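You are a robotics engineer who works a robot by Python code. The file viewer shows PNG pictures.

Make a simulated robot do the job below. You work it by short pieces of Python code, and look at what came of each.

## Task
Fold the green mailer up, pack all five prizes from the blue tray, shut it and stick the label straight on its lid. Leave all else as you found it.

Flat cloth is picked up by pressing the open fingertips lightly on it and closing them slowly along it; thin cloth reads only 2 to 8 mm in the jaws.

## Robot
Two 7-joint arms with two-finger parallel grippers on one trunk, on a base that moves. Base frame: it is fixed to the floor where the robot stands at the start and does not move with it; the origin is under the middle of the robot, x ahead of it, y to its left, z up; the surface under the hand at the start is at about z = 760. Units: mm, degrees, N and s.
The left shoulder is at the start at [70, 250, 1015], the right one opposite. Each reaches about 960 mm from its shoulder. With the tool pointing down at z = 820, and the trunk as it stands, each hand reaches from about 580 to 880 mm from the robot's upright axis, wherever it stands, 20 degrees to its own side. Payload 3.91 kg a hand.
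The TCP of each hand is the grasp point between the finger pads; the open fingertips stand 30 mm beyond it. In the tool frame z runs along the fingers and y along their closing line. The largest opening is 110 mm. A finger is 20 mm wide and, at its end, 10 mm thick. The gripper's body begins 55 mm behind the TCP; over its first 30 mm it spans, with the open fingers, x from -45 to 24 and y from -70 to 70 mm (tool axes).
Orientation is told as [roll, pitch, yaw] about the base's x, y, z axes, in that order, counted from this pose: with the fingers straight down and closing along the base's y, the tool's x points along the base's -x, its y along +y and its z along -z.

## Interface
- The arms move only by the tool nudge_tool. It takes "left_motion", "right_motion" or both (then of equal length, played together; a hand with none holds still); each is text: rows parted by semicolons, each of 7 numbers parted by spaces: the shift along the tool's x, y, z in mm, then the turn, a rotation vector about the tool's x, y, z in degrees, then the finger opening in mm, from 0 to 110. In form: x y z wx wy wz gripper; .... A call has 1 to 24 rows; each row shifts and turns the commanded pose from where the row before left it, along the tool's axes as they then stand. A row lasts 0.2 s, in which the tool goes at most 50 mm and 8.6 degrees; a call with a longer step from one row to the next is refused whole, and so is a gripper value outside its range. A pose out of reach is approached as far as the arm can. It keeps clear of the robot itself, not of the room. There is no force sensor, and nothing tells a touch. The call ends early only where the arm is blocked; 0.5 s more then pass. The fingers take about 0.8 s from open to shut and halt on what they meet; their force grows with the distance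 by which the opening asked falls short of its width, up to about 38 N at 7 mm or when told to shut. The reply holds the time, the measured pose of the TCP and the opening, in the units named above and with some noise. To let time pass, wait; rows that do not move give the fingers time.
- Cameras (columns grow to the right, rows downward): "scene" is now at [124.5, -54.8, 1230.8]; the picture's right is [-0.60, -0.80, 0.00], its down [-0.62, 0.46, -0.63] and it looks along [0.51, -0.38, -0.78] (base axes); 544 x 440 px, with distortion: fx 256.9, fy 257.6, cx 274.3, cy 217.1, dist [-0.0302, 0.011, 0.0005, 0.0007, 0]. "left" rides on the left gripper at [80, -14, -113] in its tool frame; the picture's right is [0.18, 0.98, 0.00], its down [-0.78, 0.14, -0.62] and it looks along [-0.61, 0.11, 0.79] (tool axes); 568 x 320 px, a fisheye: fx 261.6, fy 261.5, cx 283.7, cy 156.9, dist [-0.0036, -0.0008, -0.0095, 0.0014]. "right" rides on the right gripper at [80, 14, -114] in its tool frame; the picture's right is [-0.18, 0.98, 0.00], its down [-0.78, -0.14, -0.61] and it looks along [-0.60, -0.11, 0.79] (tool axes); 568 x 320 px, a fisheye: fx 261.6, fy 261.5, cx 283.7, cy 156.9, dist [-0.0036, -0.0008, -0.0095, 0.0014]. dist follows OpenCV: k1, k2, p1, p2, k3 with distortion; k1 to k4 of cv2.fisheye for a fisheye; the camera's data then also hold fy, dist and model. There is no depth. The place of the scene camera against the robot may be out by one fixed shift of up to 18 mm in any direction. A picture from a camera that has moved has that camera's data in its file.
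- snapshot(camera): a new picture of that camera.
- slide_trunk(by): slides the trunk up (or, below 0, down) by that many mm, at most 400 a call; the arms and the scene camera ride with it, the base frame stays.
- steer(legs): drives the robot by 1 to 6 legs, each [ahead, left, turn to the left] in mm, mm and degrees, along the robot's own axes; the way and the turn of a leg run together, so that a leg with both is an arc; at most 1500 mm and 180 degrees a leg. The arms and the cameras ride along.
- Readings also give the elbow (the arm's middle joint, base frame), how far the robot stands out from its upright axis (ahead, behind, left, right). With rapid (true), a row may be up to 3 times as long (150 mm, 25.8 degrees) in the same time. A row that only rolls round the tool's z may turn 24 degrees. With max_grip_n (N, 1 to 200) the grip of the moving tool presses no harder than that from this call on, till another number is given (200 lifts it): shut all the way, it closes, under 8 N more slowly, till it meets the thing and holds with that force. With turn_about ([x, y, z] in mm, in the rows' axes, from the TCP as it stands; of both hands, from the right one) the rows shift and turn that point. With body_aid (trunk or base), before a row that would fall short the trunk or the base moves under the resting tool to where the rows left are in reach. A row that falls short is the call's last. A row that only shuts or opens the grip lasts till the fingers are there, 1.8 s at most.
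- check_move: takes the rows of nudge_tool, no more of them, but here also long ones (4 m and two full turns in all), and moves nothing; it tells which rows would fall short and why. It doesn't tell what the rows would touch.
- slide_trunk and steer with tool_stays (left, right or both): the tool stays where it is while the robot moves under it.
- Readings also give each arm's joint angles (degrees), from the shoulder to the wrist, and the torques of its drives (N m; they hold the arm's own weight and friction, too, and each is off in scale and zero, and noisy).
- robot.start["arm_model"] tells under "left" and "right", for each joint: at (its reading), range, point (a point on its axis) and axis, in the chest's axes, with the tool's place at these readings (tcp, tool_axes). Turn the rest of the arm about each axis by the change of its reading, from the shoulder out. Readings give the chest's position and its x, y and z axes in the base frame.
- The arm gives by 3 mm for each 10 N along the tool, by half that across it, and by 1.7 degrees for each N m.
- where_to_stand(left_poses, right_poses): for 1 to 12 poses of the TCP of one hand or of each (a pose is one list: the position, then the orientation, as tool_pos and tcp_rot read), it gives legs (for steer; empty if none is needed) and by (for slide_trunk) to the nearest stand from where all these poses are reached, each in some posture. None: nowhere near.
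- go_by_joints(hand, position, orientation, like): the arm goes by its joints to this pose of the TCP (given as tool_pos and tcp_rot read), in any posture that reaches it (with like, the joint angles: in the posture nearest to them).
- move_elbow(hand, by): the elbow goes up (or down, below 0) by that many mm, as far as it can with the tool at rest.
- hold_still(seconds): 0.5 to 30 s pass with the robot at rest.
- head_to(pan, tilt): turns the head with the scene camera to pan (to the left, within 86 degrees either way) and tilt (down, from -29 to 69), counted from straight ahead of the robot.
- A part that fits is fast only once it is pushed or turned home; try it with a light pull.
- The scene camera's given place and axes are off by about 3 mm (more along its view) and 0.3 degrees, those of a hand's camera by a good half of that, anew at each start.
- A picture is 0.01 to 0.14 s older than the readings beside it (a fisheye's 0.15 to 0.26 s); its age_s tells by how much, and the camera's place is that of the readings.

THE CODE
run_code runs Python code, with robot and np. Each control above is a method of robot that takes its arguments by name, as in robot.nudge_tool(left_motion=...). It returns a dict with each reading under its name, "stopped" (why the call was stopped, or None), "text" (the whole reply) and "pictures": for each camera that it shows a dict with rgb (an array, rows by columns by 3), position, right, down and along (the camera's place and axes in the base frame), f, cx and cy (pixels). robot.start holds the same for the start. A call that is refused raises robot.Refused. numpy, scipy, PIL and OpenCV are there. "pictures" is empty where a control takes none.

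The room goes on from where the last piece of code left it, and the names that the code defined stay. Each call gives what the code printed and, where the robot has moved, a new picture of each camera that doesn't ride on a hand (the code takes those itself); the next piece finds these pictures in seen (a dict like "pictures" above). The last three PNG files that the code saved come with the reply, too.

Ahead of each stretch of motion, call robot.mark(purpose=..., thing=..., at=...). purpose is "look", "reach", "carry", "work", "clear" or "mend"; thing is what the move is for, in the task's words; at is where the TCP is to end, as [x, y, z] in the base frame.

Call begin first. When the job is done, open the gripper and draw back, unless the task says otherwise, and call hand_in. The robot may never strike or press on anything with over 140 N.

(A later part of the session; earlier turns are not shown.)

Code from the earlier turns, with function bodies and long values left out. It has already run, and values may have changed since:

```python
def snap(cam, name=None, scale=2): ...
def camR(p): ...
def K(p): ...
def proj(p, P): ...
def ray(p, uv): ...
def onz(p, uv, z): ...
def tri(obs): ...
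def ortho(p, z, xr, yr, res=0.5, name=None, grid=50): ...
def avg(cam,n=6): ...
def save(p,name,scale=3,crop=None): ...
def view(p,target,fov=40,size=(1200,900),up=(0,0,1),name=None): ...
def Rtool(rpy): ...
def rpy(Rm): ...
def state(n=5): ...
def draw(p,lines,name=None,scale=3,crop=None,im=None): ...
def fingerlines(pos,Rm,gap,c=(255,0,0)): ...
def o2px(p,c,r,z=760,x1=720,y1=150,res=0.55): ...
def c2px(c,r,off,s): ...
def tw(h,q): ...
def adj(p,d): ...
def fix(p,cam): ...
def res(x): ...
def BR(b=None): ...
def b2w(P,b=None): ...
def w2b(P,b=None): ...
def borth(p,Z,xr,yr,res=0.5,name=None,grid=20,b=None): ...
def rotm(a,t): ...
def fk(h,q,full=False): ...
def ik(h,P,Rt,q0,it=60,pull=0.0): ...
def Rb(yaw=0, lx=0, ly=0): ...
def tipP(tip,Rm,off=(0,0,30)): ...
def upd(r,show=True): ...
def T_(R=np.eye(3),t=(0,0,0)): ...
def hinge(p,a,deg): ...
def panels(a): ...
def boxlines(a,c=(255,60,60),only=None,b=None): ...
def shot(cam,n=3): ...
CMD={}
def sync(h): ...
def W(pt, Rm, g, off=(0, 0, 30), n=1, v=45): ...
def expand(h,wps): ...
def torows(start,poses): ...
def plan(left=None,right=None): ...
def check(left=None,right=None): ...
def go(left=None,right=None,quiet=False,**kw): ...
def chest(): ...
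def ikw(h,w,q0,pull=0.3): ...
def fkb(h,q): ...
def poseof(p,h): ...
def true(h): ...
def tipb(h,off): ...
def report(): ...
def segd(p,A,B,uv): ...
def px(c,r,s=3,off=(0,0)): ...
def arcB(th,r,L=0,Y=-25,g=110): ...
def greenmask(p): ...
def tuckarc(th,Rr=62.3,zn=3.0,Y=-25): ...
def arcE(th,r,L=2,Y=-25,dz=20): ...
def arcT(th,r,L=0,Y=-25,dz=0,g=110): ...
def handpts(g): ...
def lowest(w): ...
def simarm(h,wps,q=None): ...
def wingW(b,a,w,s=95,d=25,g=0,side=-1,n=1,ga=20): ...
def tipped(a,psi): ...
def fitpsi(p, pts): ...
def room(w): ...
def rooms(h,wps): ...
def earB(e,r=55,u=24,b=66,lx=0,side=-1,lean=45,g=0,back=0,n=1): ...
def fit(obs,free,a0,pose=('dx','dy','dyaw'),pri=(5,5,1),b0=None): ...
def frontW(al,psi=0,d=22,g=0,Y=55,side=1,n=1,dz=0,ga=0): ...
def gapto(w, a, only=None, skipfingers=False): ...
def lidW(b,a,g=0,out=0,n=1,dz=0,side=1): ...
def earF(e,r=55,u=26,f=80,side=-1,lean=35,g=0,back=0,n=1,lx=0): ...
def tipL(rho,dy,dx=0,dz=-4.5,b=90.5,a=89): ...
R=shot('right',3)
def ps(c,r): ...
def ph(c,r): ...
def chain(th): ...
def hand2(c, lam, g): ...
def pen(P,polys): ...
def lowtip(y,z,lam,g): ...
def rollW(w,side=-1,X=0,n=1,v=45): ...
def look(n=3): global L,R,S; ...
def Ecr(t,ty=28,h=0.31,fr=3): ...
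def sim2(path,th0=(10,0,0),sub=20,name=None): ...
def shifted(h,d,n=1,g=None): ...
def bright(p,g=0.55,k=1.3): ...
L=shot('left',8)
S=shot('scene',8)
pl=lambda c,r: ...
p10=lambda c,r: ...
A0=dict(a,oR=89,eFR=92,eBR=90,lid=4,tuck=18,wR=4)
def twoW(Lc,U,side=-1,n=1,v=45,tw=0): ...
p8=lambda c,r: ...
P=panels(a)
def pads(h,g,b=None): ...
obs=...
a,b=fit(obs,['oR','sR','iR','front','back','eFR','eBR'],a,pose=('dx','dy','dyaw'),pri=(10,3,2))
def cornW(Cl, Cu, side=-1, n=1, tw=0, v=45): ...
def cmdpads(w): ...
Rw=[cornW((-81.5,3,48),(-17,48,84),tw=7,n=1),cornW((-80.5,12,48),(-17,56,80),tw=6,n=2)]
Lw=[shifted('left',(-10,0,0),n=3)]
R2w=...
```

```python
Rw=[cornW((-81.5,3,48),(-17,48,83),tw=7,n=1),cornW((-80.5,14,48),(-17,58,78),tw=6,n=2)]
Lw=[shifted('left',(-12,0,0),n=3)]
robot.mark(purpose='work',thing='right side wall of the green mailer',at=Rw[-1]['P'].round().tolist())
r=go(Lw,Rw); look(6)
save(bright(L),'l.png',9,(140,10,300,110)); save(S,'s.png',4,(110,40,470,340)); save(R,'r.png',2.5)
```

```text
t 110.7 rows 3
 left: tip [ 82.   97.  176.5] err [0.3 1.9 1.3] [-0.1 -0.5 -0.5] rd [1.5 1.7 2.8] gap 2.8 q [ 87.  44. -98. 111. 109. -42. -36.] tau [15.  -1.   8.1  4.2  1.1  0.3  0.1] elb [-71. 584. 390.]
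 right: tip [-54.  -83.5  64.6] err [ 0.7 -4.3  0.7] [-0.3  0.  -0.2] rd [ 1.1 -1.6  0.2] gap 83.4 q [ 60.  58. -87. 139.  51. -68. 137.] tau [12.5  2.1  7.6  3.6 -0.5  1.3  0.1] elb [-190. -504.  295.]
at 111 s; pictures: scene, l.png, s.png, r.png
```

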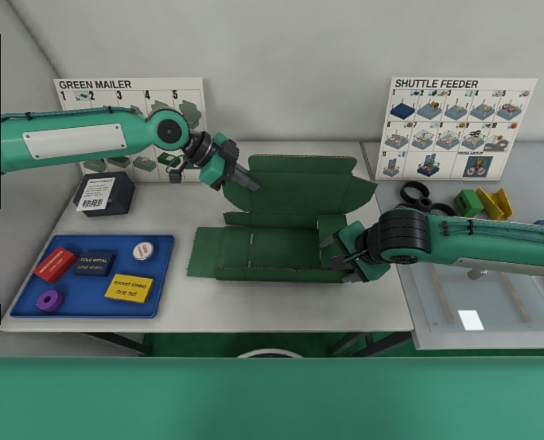

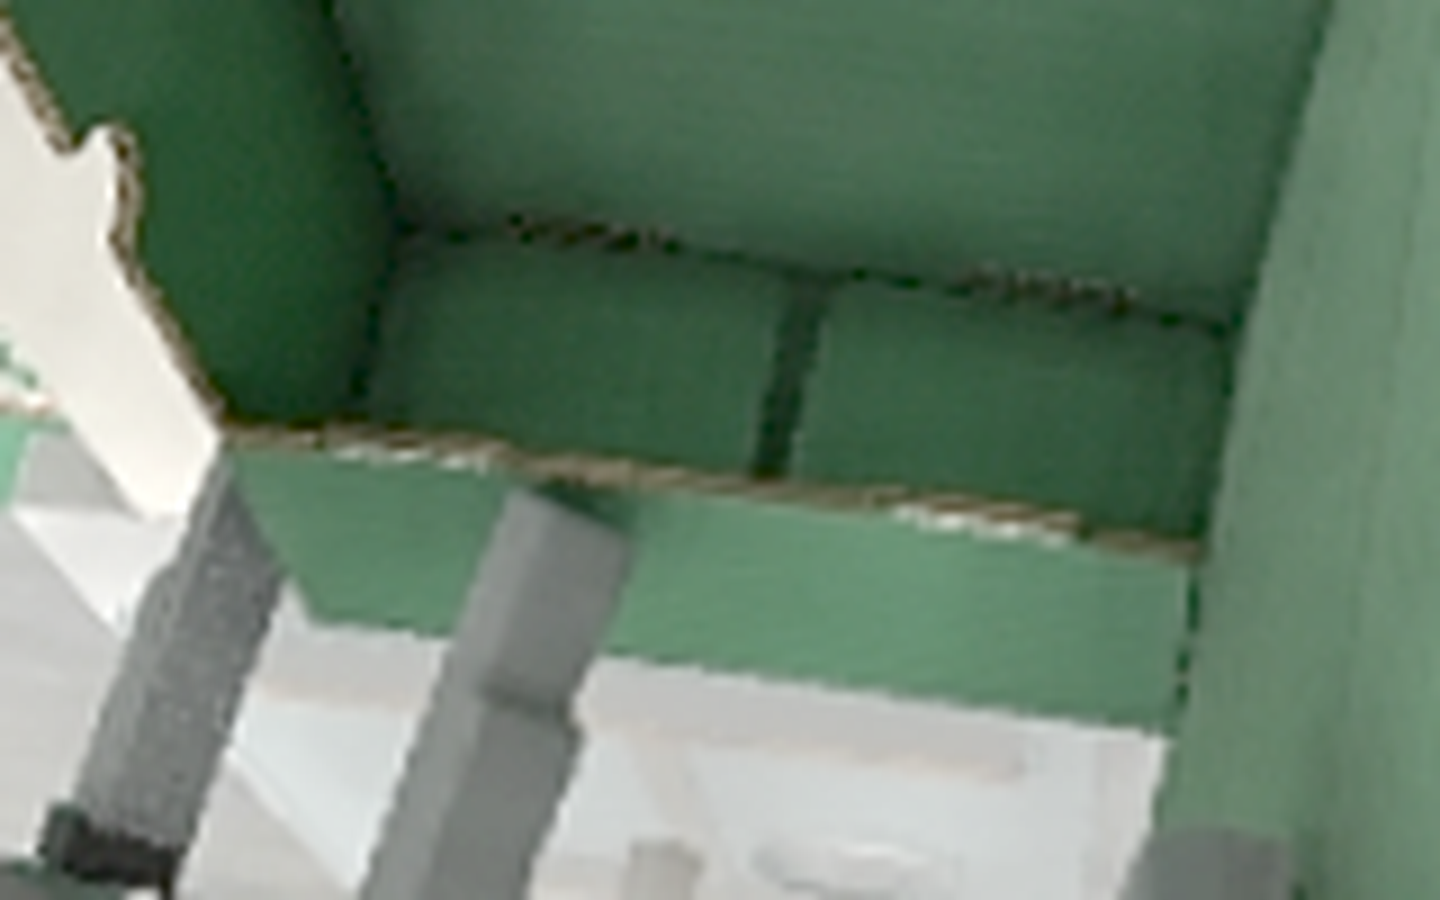

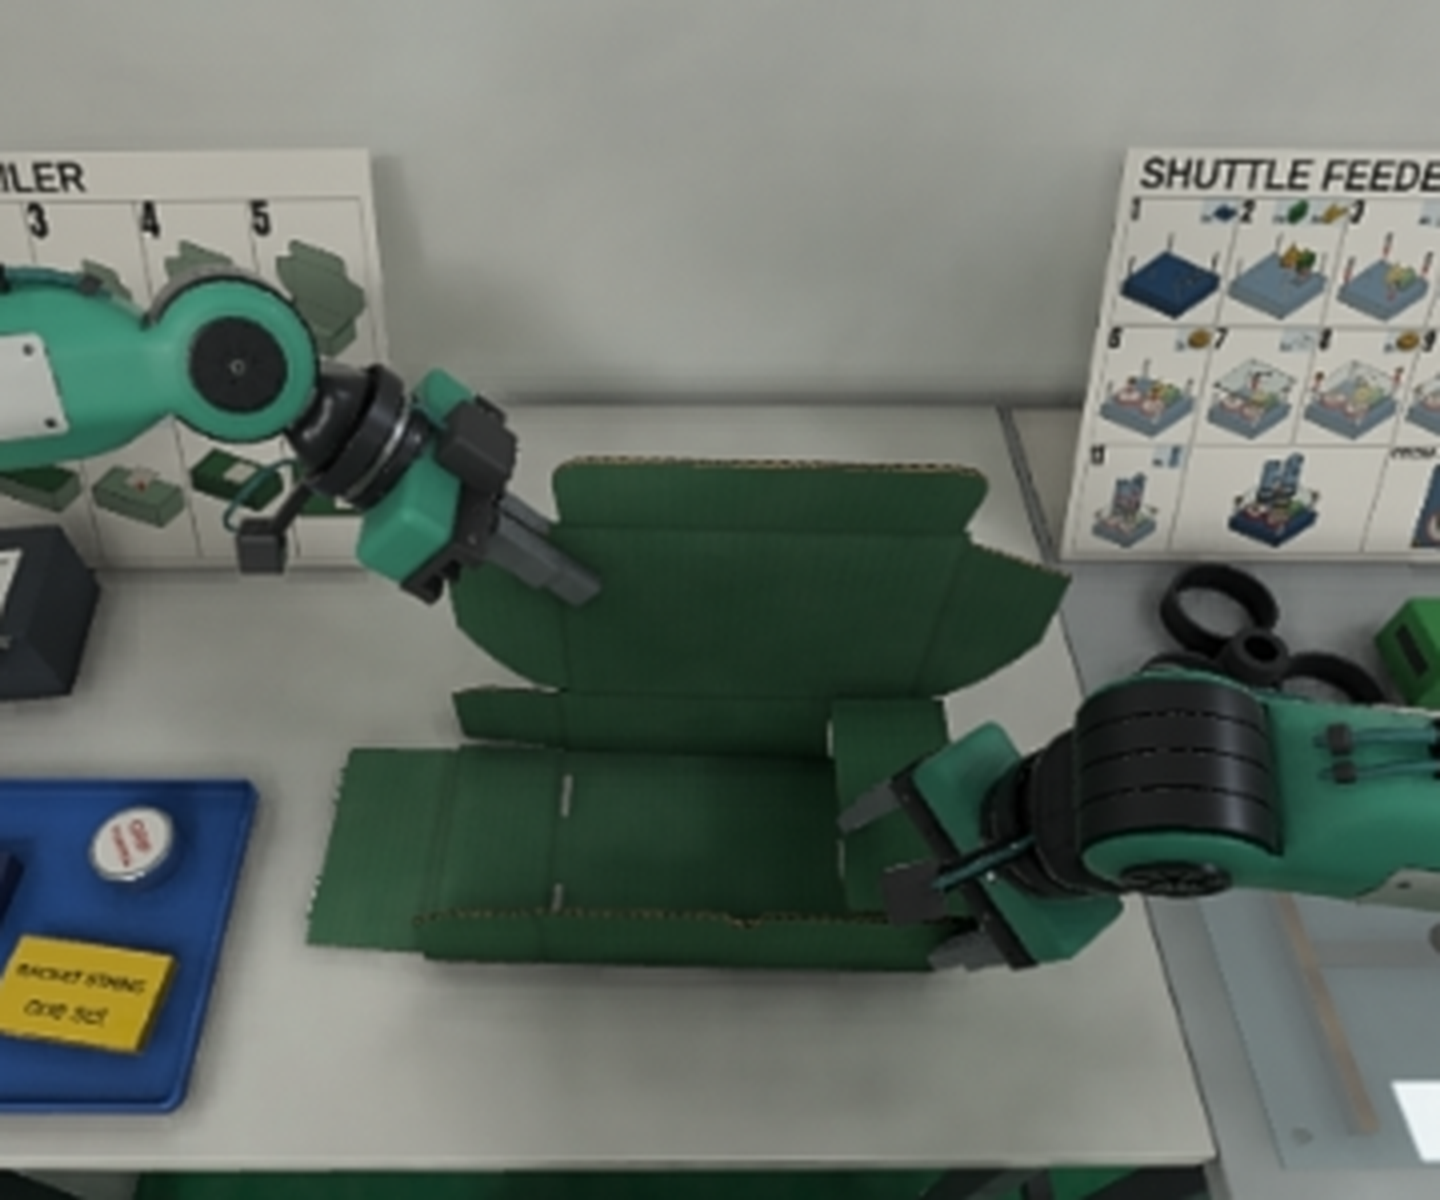

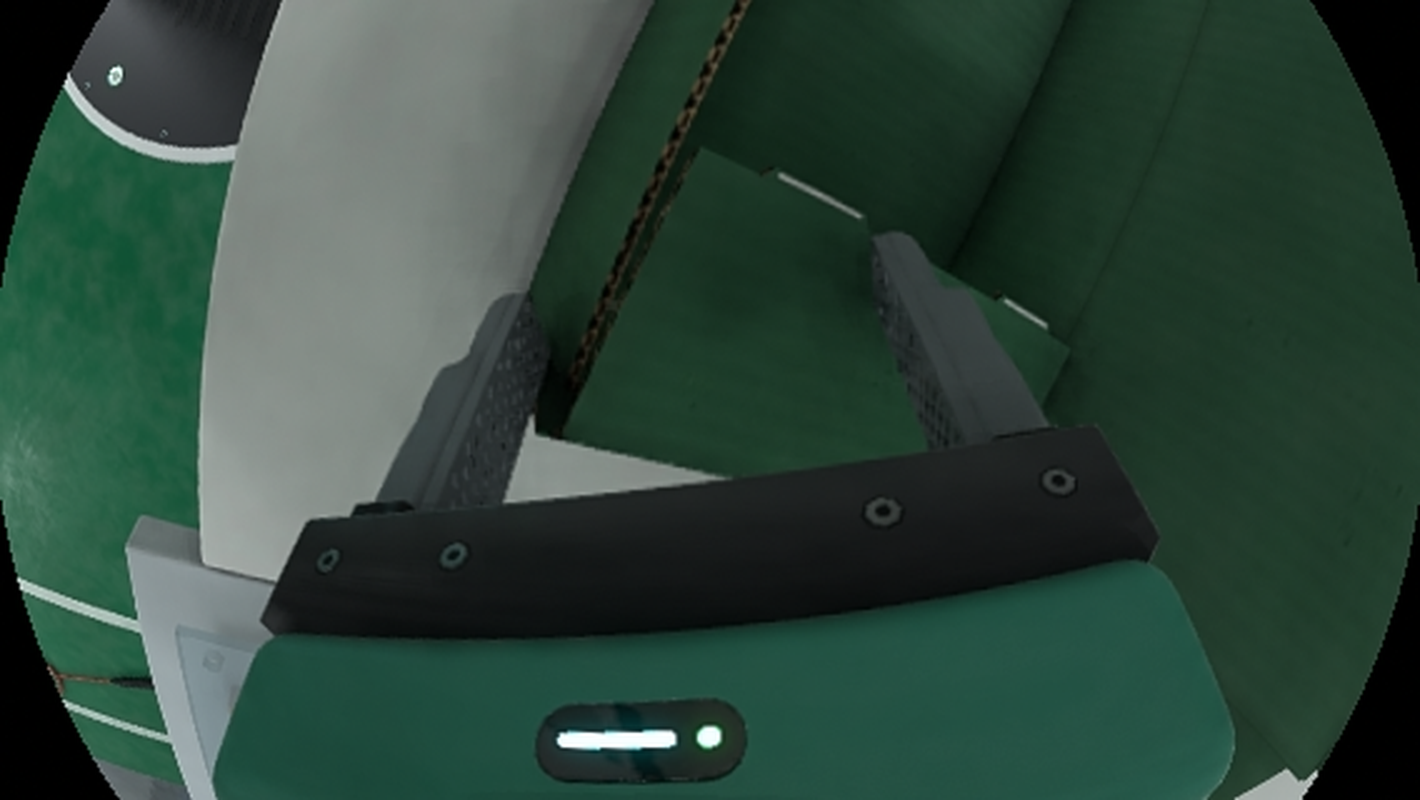

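```python
obs=[(L,'iR',3,pl(222,432)),(L,'iR',2,pl(1200,552)),(L,'eFR',1,pl(790,280)),(L,'eBR',1,pl(838,288)),(L,'base',0,pl(397,228)),
(S,'iR',2,ps(833,700)),(S,'base',(0,3),ps(900,971)),(S,'base',(0,3),ps(500,961)),(S,'front',(1,2),ps(850,920)),(S,'front',(1,2),ps(560,914)),(S,'back',2,ps(560,690)),(S,'back',(1,2),ps(800,695)),(S,'base',(1,2),ps(750,754)),(S,'iR',1,ps(943,702)),
(S,'slot',3,ps(568,774)),(S,'slot',2,ps(565,815)),(S,'slot',1,ps(559,885)),(S,'iL',2,ps(351,748)),(S,'iL',3,ps(307,943)),
(R,'iR',3,ph(700,149)),(R,'iR',2,ph(1070,349)),(R,'front',(1,2),ph(585,360)),(R,'front',(1,2),ph(712,60)),(R,'oR',3,ph(535,432)),(R,'iR',0,ph(565,435)),(R,'base',(0,3),ph(612,80)),(R,'base',(1,2),ph(1020,110)),(R,'back',(1,2),ph(1168,110))]
a,b=fit(obs,['oR','sR','iR','front','back','eFR','eBR'],dict(oR=88,sR=45,iR=45,front=90,back=90,eFR=88,eBR=88),pose=('dx','dy','dyaw'),pri=(10,5,3))
draw(bright(R),boxlines(a,b=b,only=['base','front','back','oR','sR','iR','eFR','eBR'])+fingerlines(*true('right'),83.4,(255,255,0)),'r.png',5,(150,20,450,220))
P=panels(a); print({k:P[k].round(0) for k in('sR','iR')}); print(pads('right',83.4,b))
```

```text
{'oR': 78.4, 'sR': 47.3, 'iR': 54.7, 'front': 92.6, 'back': 91.2, 'eFR': 85.4, 'eBR': 88.0, 'dx': 1.2, 'dy': 8.2, 'dyaw': -2.2} res [ 1.5  2.4  0.3  2.9  1.2  0.1  1.6 -0.2  1.7  0.1  0.1  0.1  0.  -9.3 -0.5 -0.8 -1.7  0.5  0.7  0.2 -0.7 -0.8 -1.2  0.4 -1.3  0.1 -1.4 -0.  -1.2  1.  -1.4
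  0.8 -2.1 -0.1 -2.1 -0.5  1.3 -0.8  0.4 -1.4 -1.5 -2.2 -2.4 -1.4 -1.1]
{'sR': array([[ -76., -138.,   72.],
       [  76., -138.,   72.],
       [  76., -133.,   78.],
       [ -76., -133.,   78.]]), 'iR': array([[ -76., -133.,   78.],
       [  76., -133.,   78.],
       [  73.,  -63.,   78.],
       [ -73.,  -63.,   78.]])}
[array([ -76.5, -125. ,   48.7]), array([ -89. , -109.5,   50.6]), array([-14.2, -78.3,  78.6]), array([-26.7, -62.8,  80.5])]
at 111 s; pictures: r.png
```

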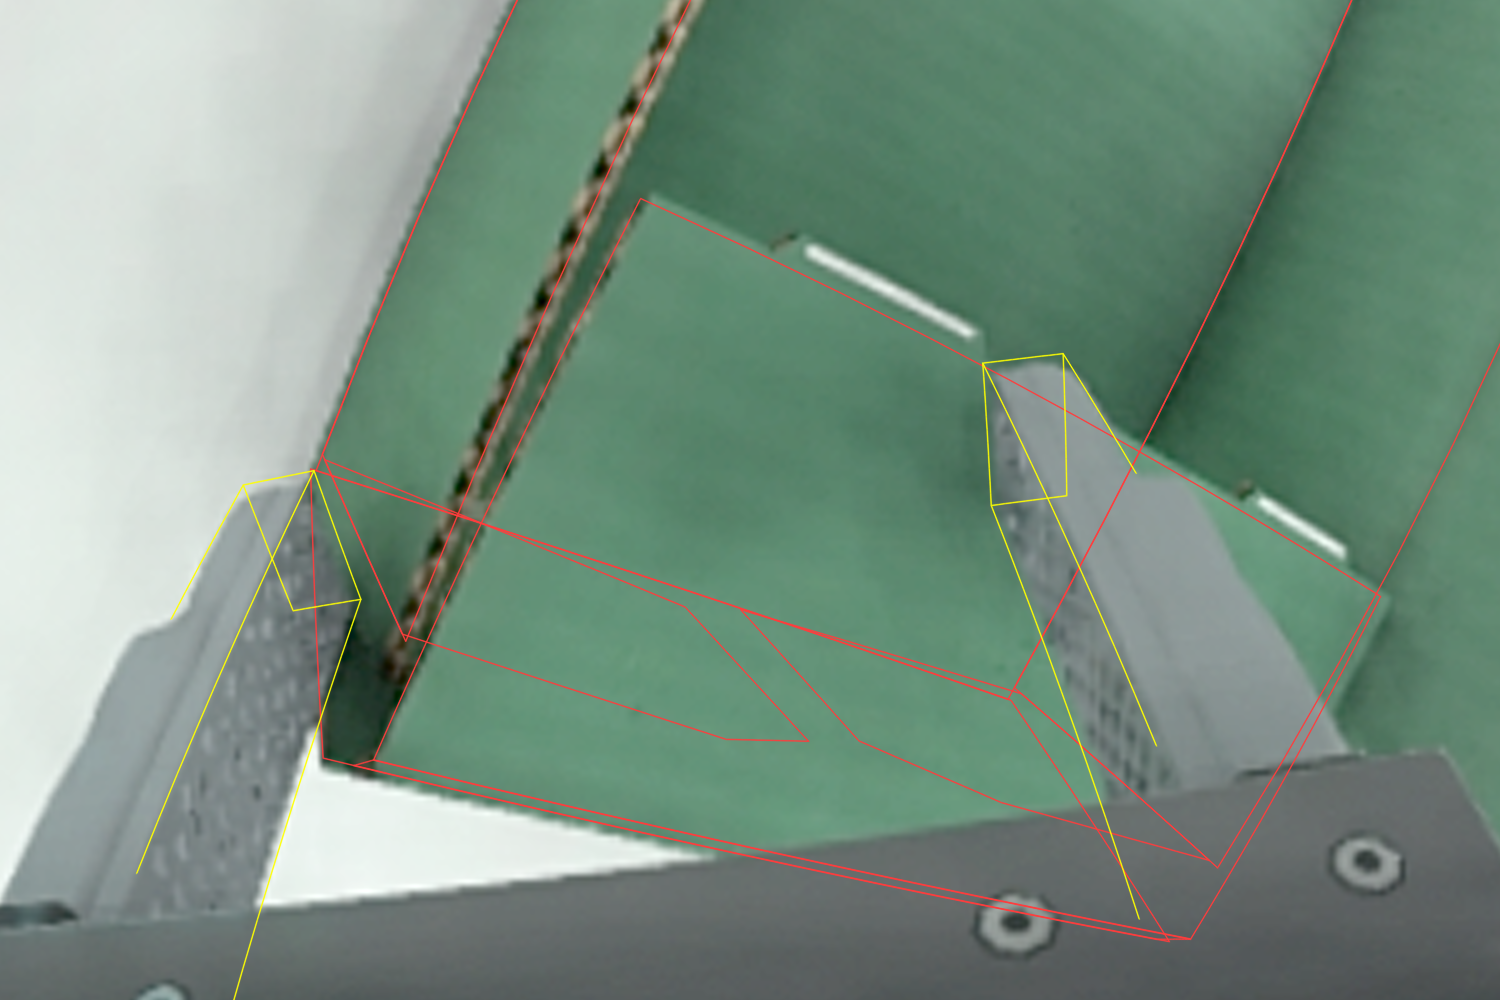

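```python
obs=[o for i,o in enumerate(obs) if i!=7]+[(S,'base',(0,3),ps(580,963)),(R,'front',1,px(393,672,5,(150,20)))]
a,b=fit(obs,['oR','sR','iR','front','back','eFR','eBR'],dict(oR=88,sR=45,iR=45,front=90,back=90,eFR=88,eBR=88),pose=('dx','dy','dyaw'),pri=(10,5,3))
draw(bright(R),boxlines(a,b=b,only=['base','front','back','oR','sR','iR','eFR','eBR'])+fingerlines(*true('right'),83.4,(255,255,0)),'r.png',5,(150,20,450,220))
P=panels(a); print({k:P[k].round(0) for k in('sR','iR')}); print(pads('right',83.4,b))
```

```text
{'oR': 81.7, 'sR': 44.4, 'iR': 54.8, 'front': 92.7, 'back': 91.1, 'eFR': 88.7, 'eBR': 90.8, 'dx': 0.8, 'dy': 4.3, 'dyaw': -2.1} res [ 1.4  2.4  0.2  2.9  1.3 -0.1  1.6 -0.   2.1  1.4 -0.1  0.1  0.  -0.5 -0.6 -0.3  0.6  0.7  0.3 -0.8 -1.   0.1  0.6  0.1  0.3  0.1  0.2  0.1  1.3  0.2  1.1
 -2.1 -0.3 -1.8 -0.9  1.2 -0.7  0.6 -0.8 -1.3 -1.7 -2.2 -1.2 -1.   0.2  0.2 -0.2]
{'sR': array([[ -76., -134.,   72.],
       [  76., -134.,   72.],
       [  76., -129.,   79.],
       [ -76., -129.,   79.]]), 'iR': array([[ -76., -129.,   79.],
       [  76., -129.,   79.],
       [  73.,  -59.,   78.],
       [ -73.,  -59.,   78.]])}
[array([ -76.5, -120.9,   48.7]), array([ -88.9, -105.4,   50.6]), array([-14.1, -74.4,  78.6]), array([-26.5, -58.8,  80.5])]
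at 111 s; pictures: r.png
```

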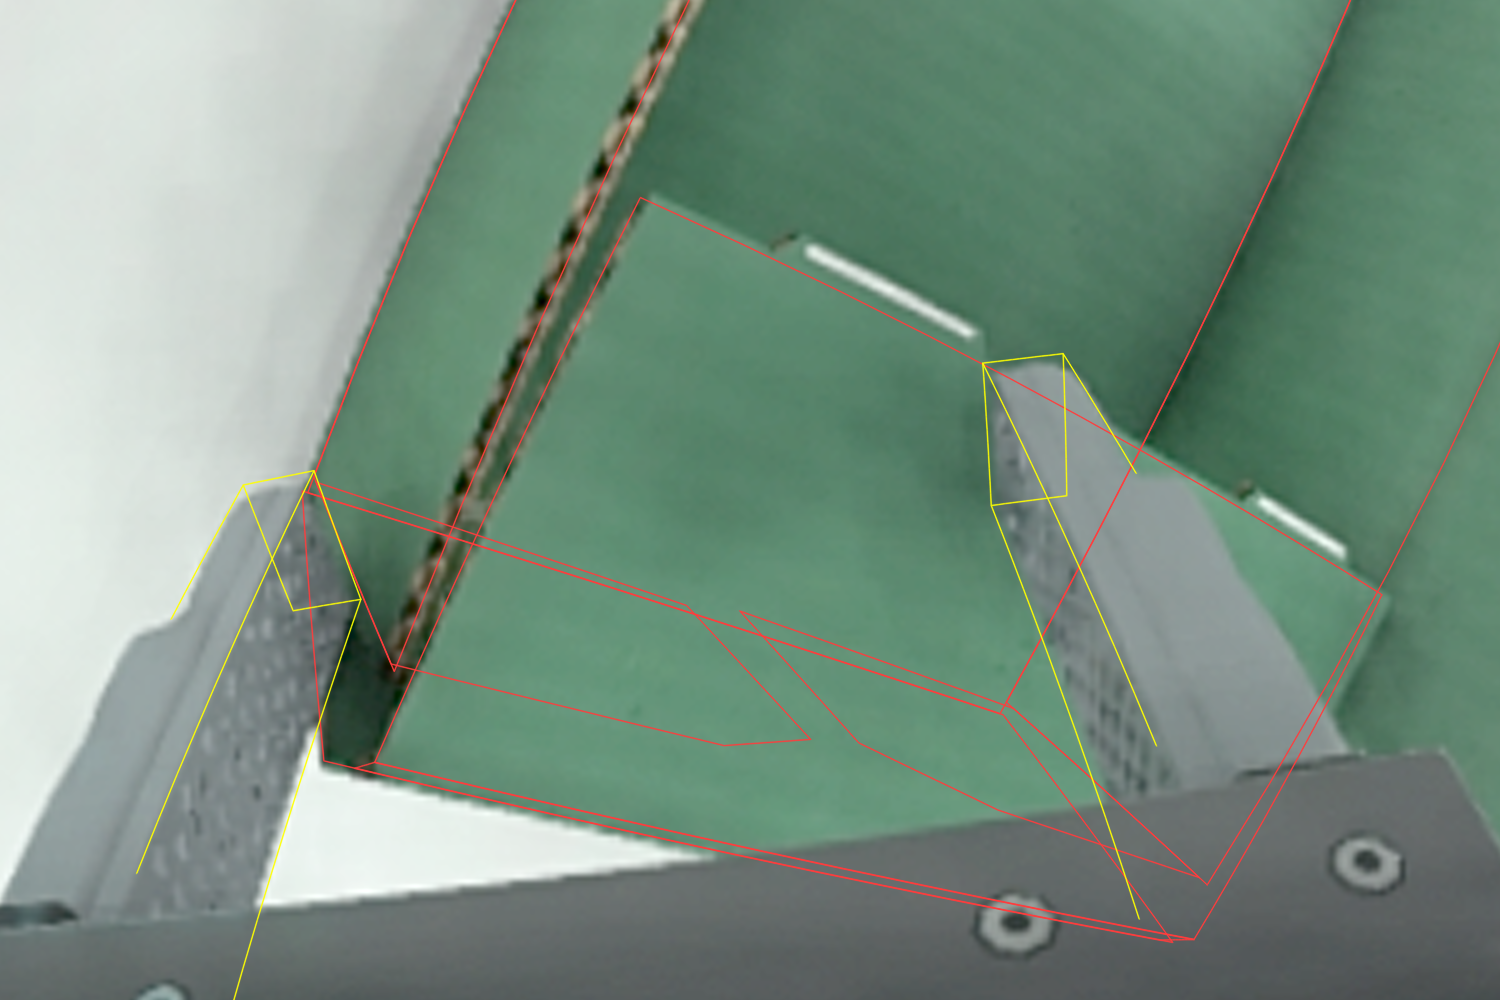

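```python
BOX=b
def off(w,d): w=dict(w); w['P']=w['P']+BR()@np.asarray(d,float); return w
oR_=(-0.5,3.2,-0.7)
Rw=[off(cornW((-80.5,13,48),(-15,58.5,76),tw=6,n=2),oR_),off(cornW((-80.5,13,46),(-15,57,59),tw=4,n=2),oR_)]
Lw=[shifted('left',(3,0,0),n=2)]
robot.mark(purpose='work',thing='right side wall of the green mailer',at=Rw[-1]['P'].round().tolist())
r=go(Lw,Rw); look(6)
save(bright(L),'l.png',9,(140,10,300,110)); save(S,'s.png',4,(110,40,470,340)); save(bright(R),'r.png',5,(150,20,450,220))
```

```text
t 112.0 rows 4
 left: tip [ 80.3  95.1 177.2] err [-0.2  1.3  2. ] [-0.  -0.2 -0.1] rd [0.9 2.7 3.9] gap 2.4 q [ 87.  43. -98. 110. 110. -42. -35.] tau [17.  -1.1  7.9  3.2  0.2 -0.3  0.1] elb [-91. 579. 387.]
 right: tip [-51.6 -78.8  52.9] err [ 2.2 -2.1  0.5] [-0.2 -0.1 -0.2] rd [ 1.1  0.9 -0.3] gap 79.9 q [ 63.  49. -87. 134.  60. -80. 142.] tau [14.5  3.2  6.5  3.4  0.  -0.1  0.1] elb [-124. -475.  281.]
at 112 s; pictures: scene, l.png, s.png, r.png
```

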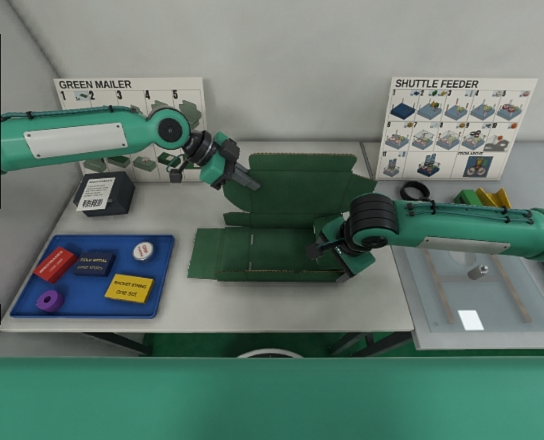

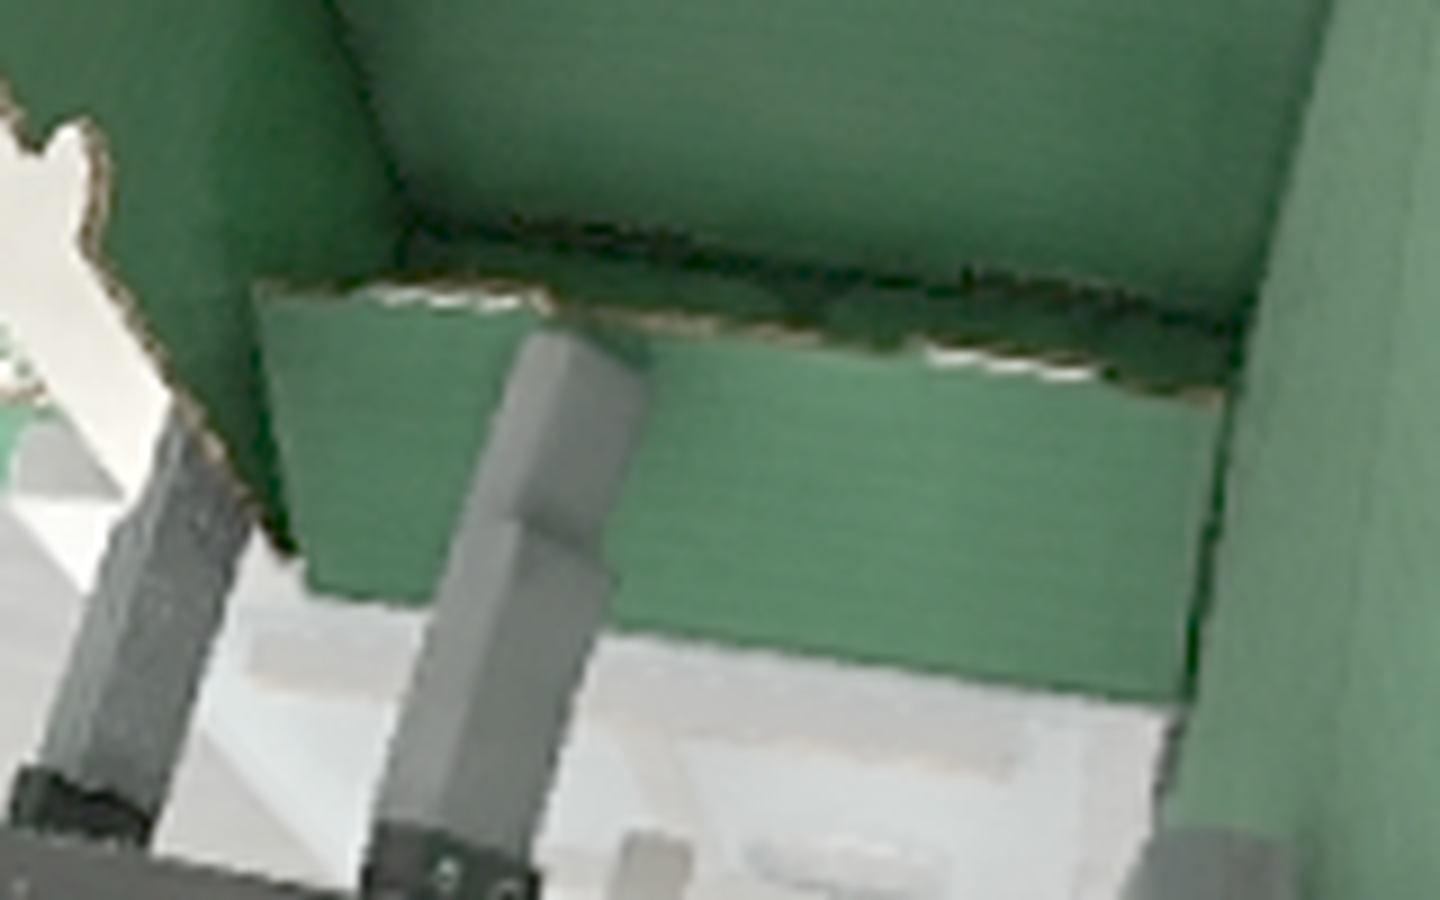

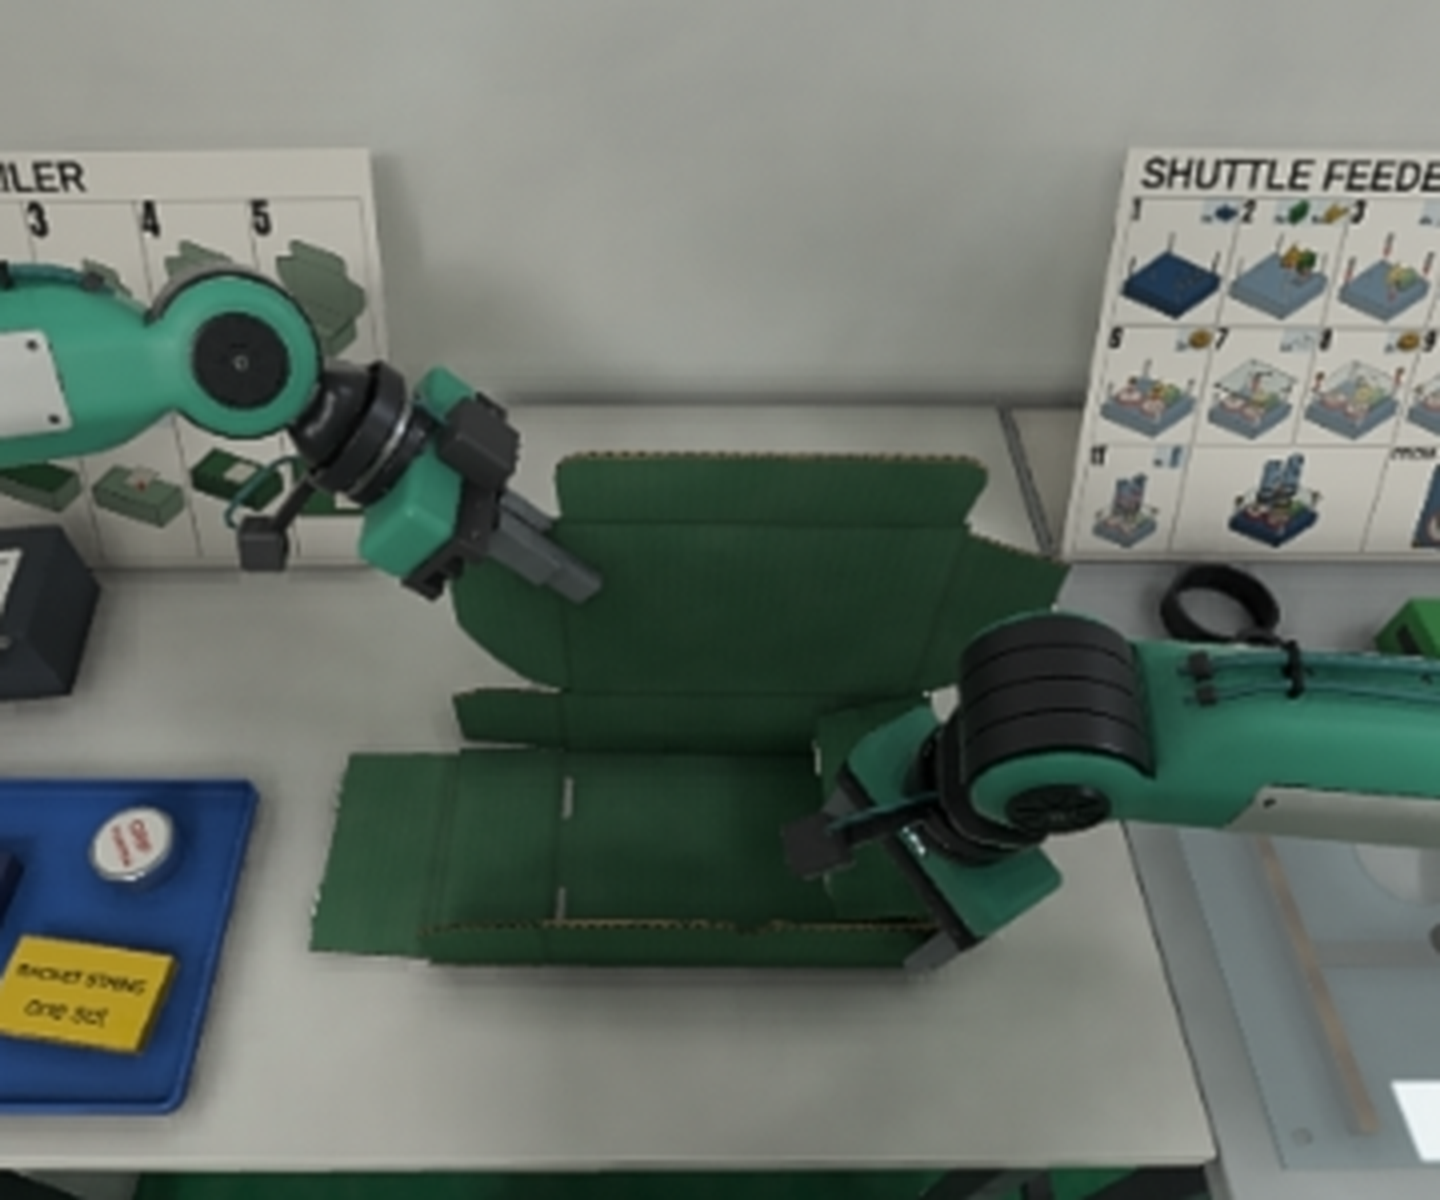

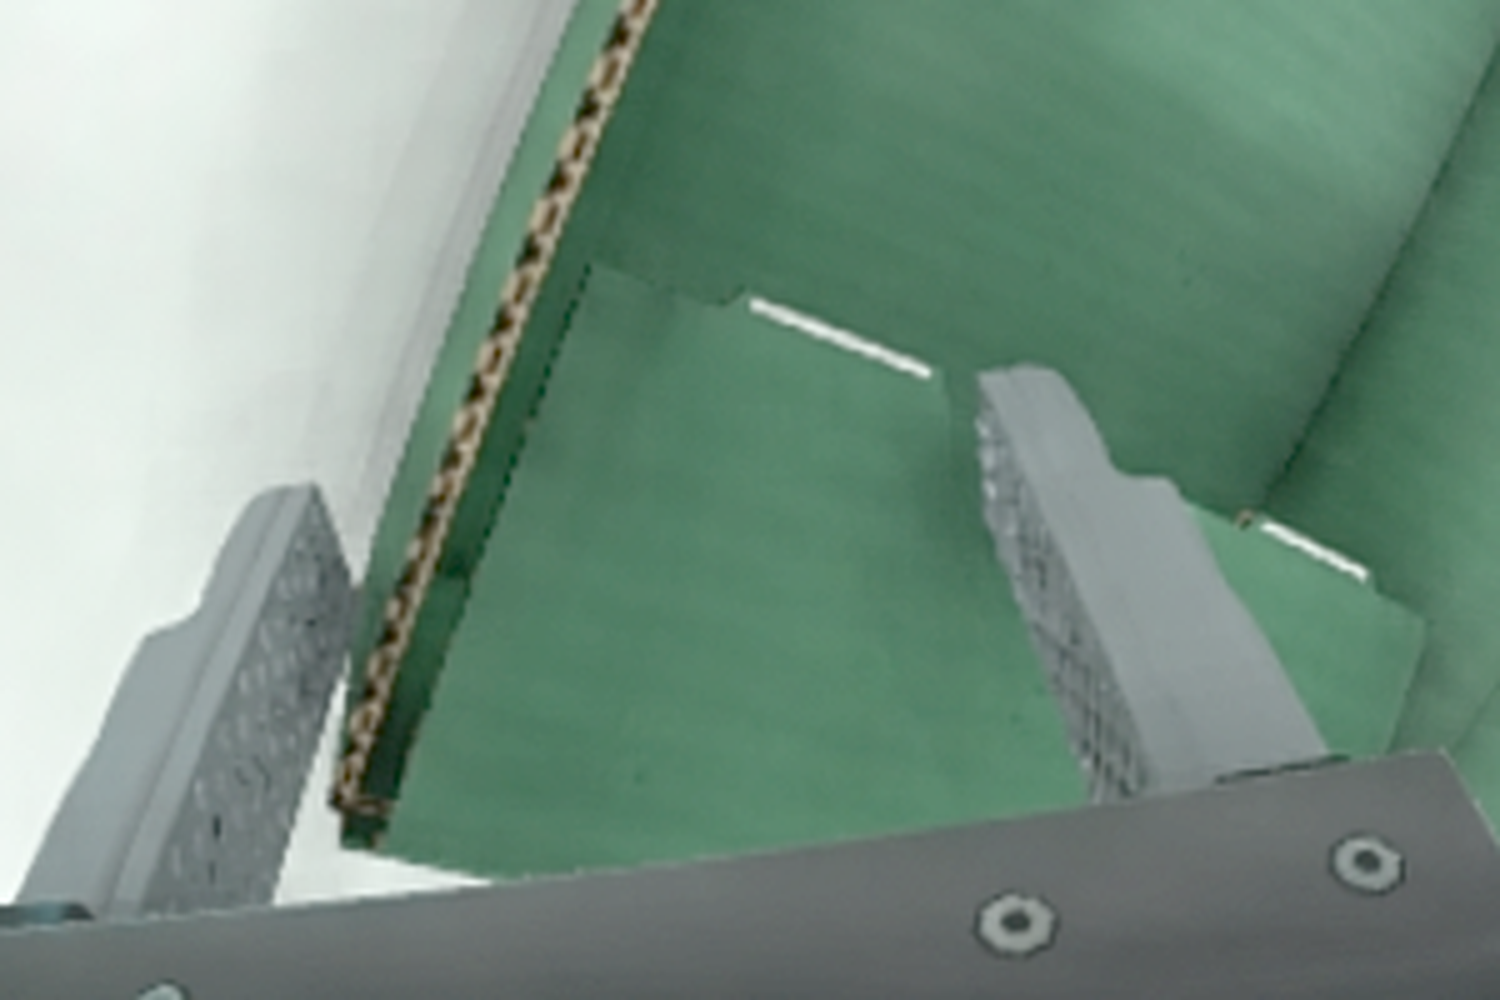

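```python
pr=lambda c,r: px(c,r,5,(150,20))
obs=[(L,'iR',3,pl(255,290)),(L,'iR',2,pl(1222,398)),(L,'base',0,pl(408,225)),(L,'front',1,pl(288,556)),
(S,'iR',3,ps(836,916)),(S,'base',(0,3),ps(880,968)),(S,'base',(0,3),ps(580,965)),(S,'front',(1,2),ps(850,926)),(S,'front',(1,2),ps(560,925)),(S,'back',2,ps(560,690)),(S,'back',(1,2),ps(800,692)),(S,'base',(1,2),ps(750,753)),
(S,'slot',3,ps(569,777)),(S,'slot',2,ps(567,818)),(S,'slot',1,ps(562,888)),(S,'iL',2,ps(350,754)),(S,'iL',3,ps(310,950)),
(R,'iR',3,pr(590,263)),(R,'iR',2,pr(1427,622)),(R,'front',1,pr(342,802)),(R,'front',(1,2),pr(590,120)),(R,'oR',3,pr(343,847)),(R,'iR',0,pr(385,845)),(R,'base',(0,3),pr(480,230)),(R,'base',(1,2),pr(1400,255))]
a,b=fit(obs,['oR','sR','iR','front','back'],dict(oR=88,sR=55,iR=55,front=89,back=89,eFR=88,eBR=88),pose=('dx','dy','dyaw'),pri=(10,5,3))
P=panels(a); print({k:P[k].round(0) for k in('sR','iR')}); print(pads('right',79.9,b))
```

```text
{'oR': 87.7, 'sR': 54.7, 'iR': 56.9, 'front': 88.5, 'back': 88.8, 'dx': 1.4, 'dy': -1.1, 'dyaw': 1.1} res [ 1.8  1.2  0.6  2.3  1.8  1.5  1.6  2.   1.3  1.6 -0.4  0.  -0.7 -0.8 -0.3  0.1 -0.1  0.1 -0.   0.2 -0.1 -0.   0.1 -0.1  0.   1.1  0.2  1.  -1.7  0.8  0.
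 -0.6  0.3 -1.   0.8 -0.9 -1.4 -0.8 -2.3 -2.4 -2.3]
{'sR': array([[ -76., -126.,   73.],
       [  76., -126.,   73.],
       [  76., -120.,   78.],
       [ -76., -120.,   78.]]), 'iR': array([[ -76., -120.,   78.],
       [  76., -120.,   78.],
       [  73.,  -54.,   55.],
       [ -73.,  -54.,   55.]])}
[array([ -82.3, -106.2,   45.8]), array([-93.2, -89.5,  47.1]), array([-15.8, -63.7,  58.7]), array([-26.8, -47. ,  60. ])]
at 112 s; pictures: none, as the robot has not moved
```

```python
BOX=b; oR_=(-1.8,2.1,-0.5)
Rw=[off(cornW((-82.3,15,35),(-16,50.5,36.5),tw=2,n=2),oR_),off(cornW((-82.3,11,22),(-16,32.5,22),tw=0,n=2),oR_),off(cornW((-82.3,5,18),(-16,20,18),tw=-2,n=2),oR_)]
check(None,Rw)
for p,o in zip(expand('right',Rw),simarm('right',Rw)): print(o[1],round(p['g']),gapto(p,dict(A0,back=89,front=89),only=['lid','tuck','wR','front']))
robot.mark(purpose='work',thing='right inner wall of the green mailer',at=Rw[-1]['P'].round().tolist())
r=go(None,Rw); look(6)
save(bright(L),'l.png',9,(140,10,300,110)); save(S,'s.png',4,(110,40,470,340)); save(bright(R),'r.png',5,(150,20,450,220))
```

```text
6 rows: every row is in reach
[ 63.  48. -87. 132.  63. -83. 143.] 78 {'front': 5}
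[ 63.  46. -87. 129.  65. -86. 145.] 75 {'front': 4, 'tuck': 44}
[ 61.  46. -87. 128.  64. -87. 149.] 72 {'front': 4}
[ 59.  46. -85. 128.  62. -89. 153.] 70 {'front': 4}
[ 56.  46. -83. 128.  61. -91. 155.] 69 {'front': 4}
[ 54.  46. -80. 128.  60. -93. 157.] 68 {'front': 4}
t 113.7 rows 6
 left: tip [ 82.   94.5 177. ] err [0.9 1.2 1.8] [-0.2 -0.2  0.2] rd [0.8 2.3 3.9] gap 2.4 q [ 87.  43. -98. 110. 109. -41. -35.] tau [16.3 -0.5  6.6  2.   0.  -0.5  0.1] elb [-82. 580. 389.]
 right: tip [ -53.  -101.5   16.5] err [ 0.1 -2.8 -0.7] [-0.1 -0.1  0.1] rd [-0.2  1.7 -1.1] gap 68.5 q [ 61.  46. -89. 127.  61. -89. 159.] tau [15.9  3.8  6.6  3.4 -0.  -0.4  0.1] elb [-126. -455.  262.]
at 114 s; pictures: scene, l.png, s.png, r.png
```

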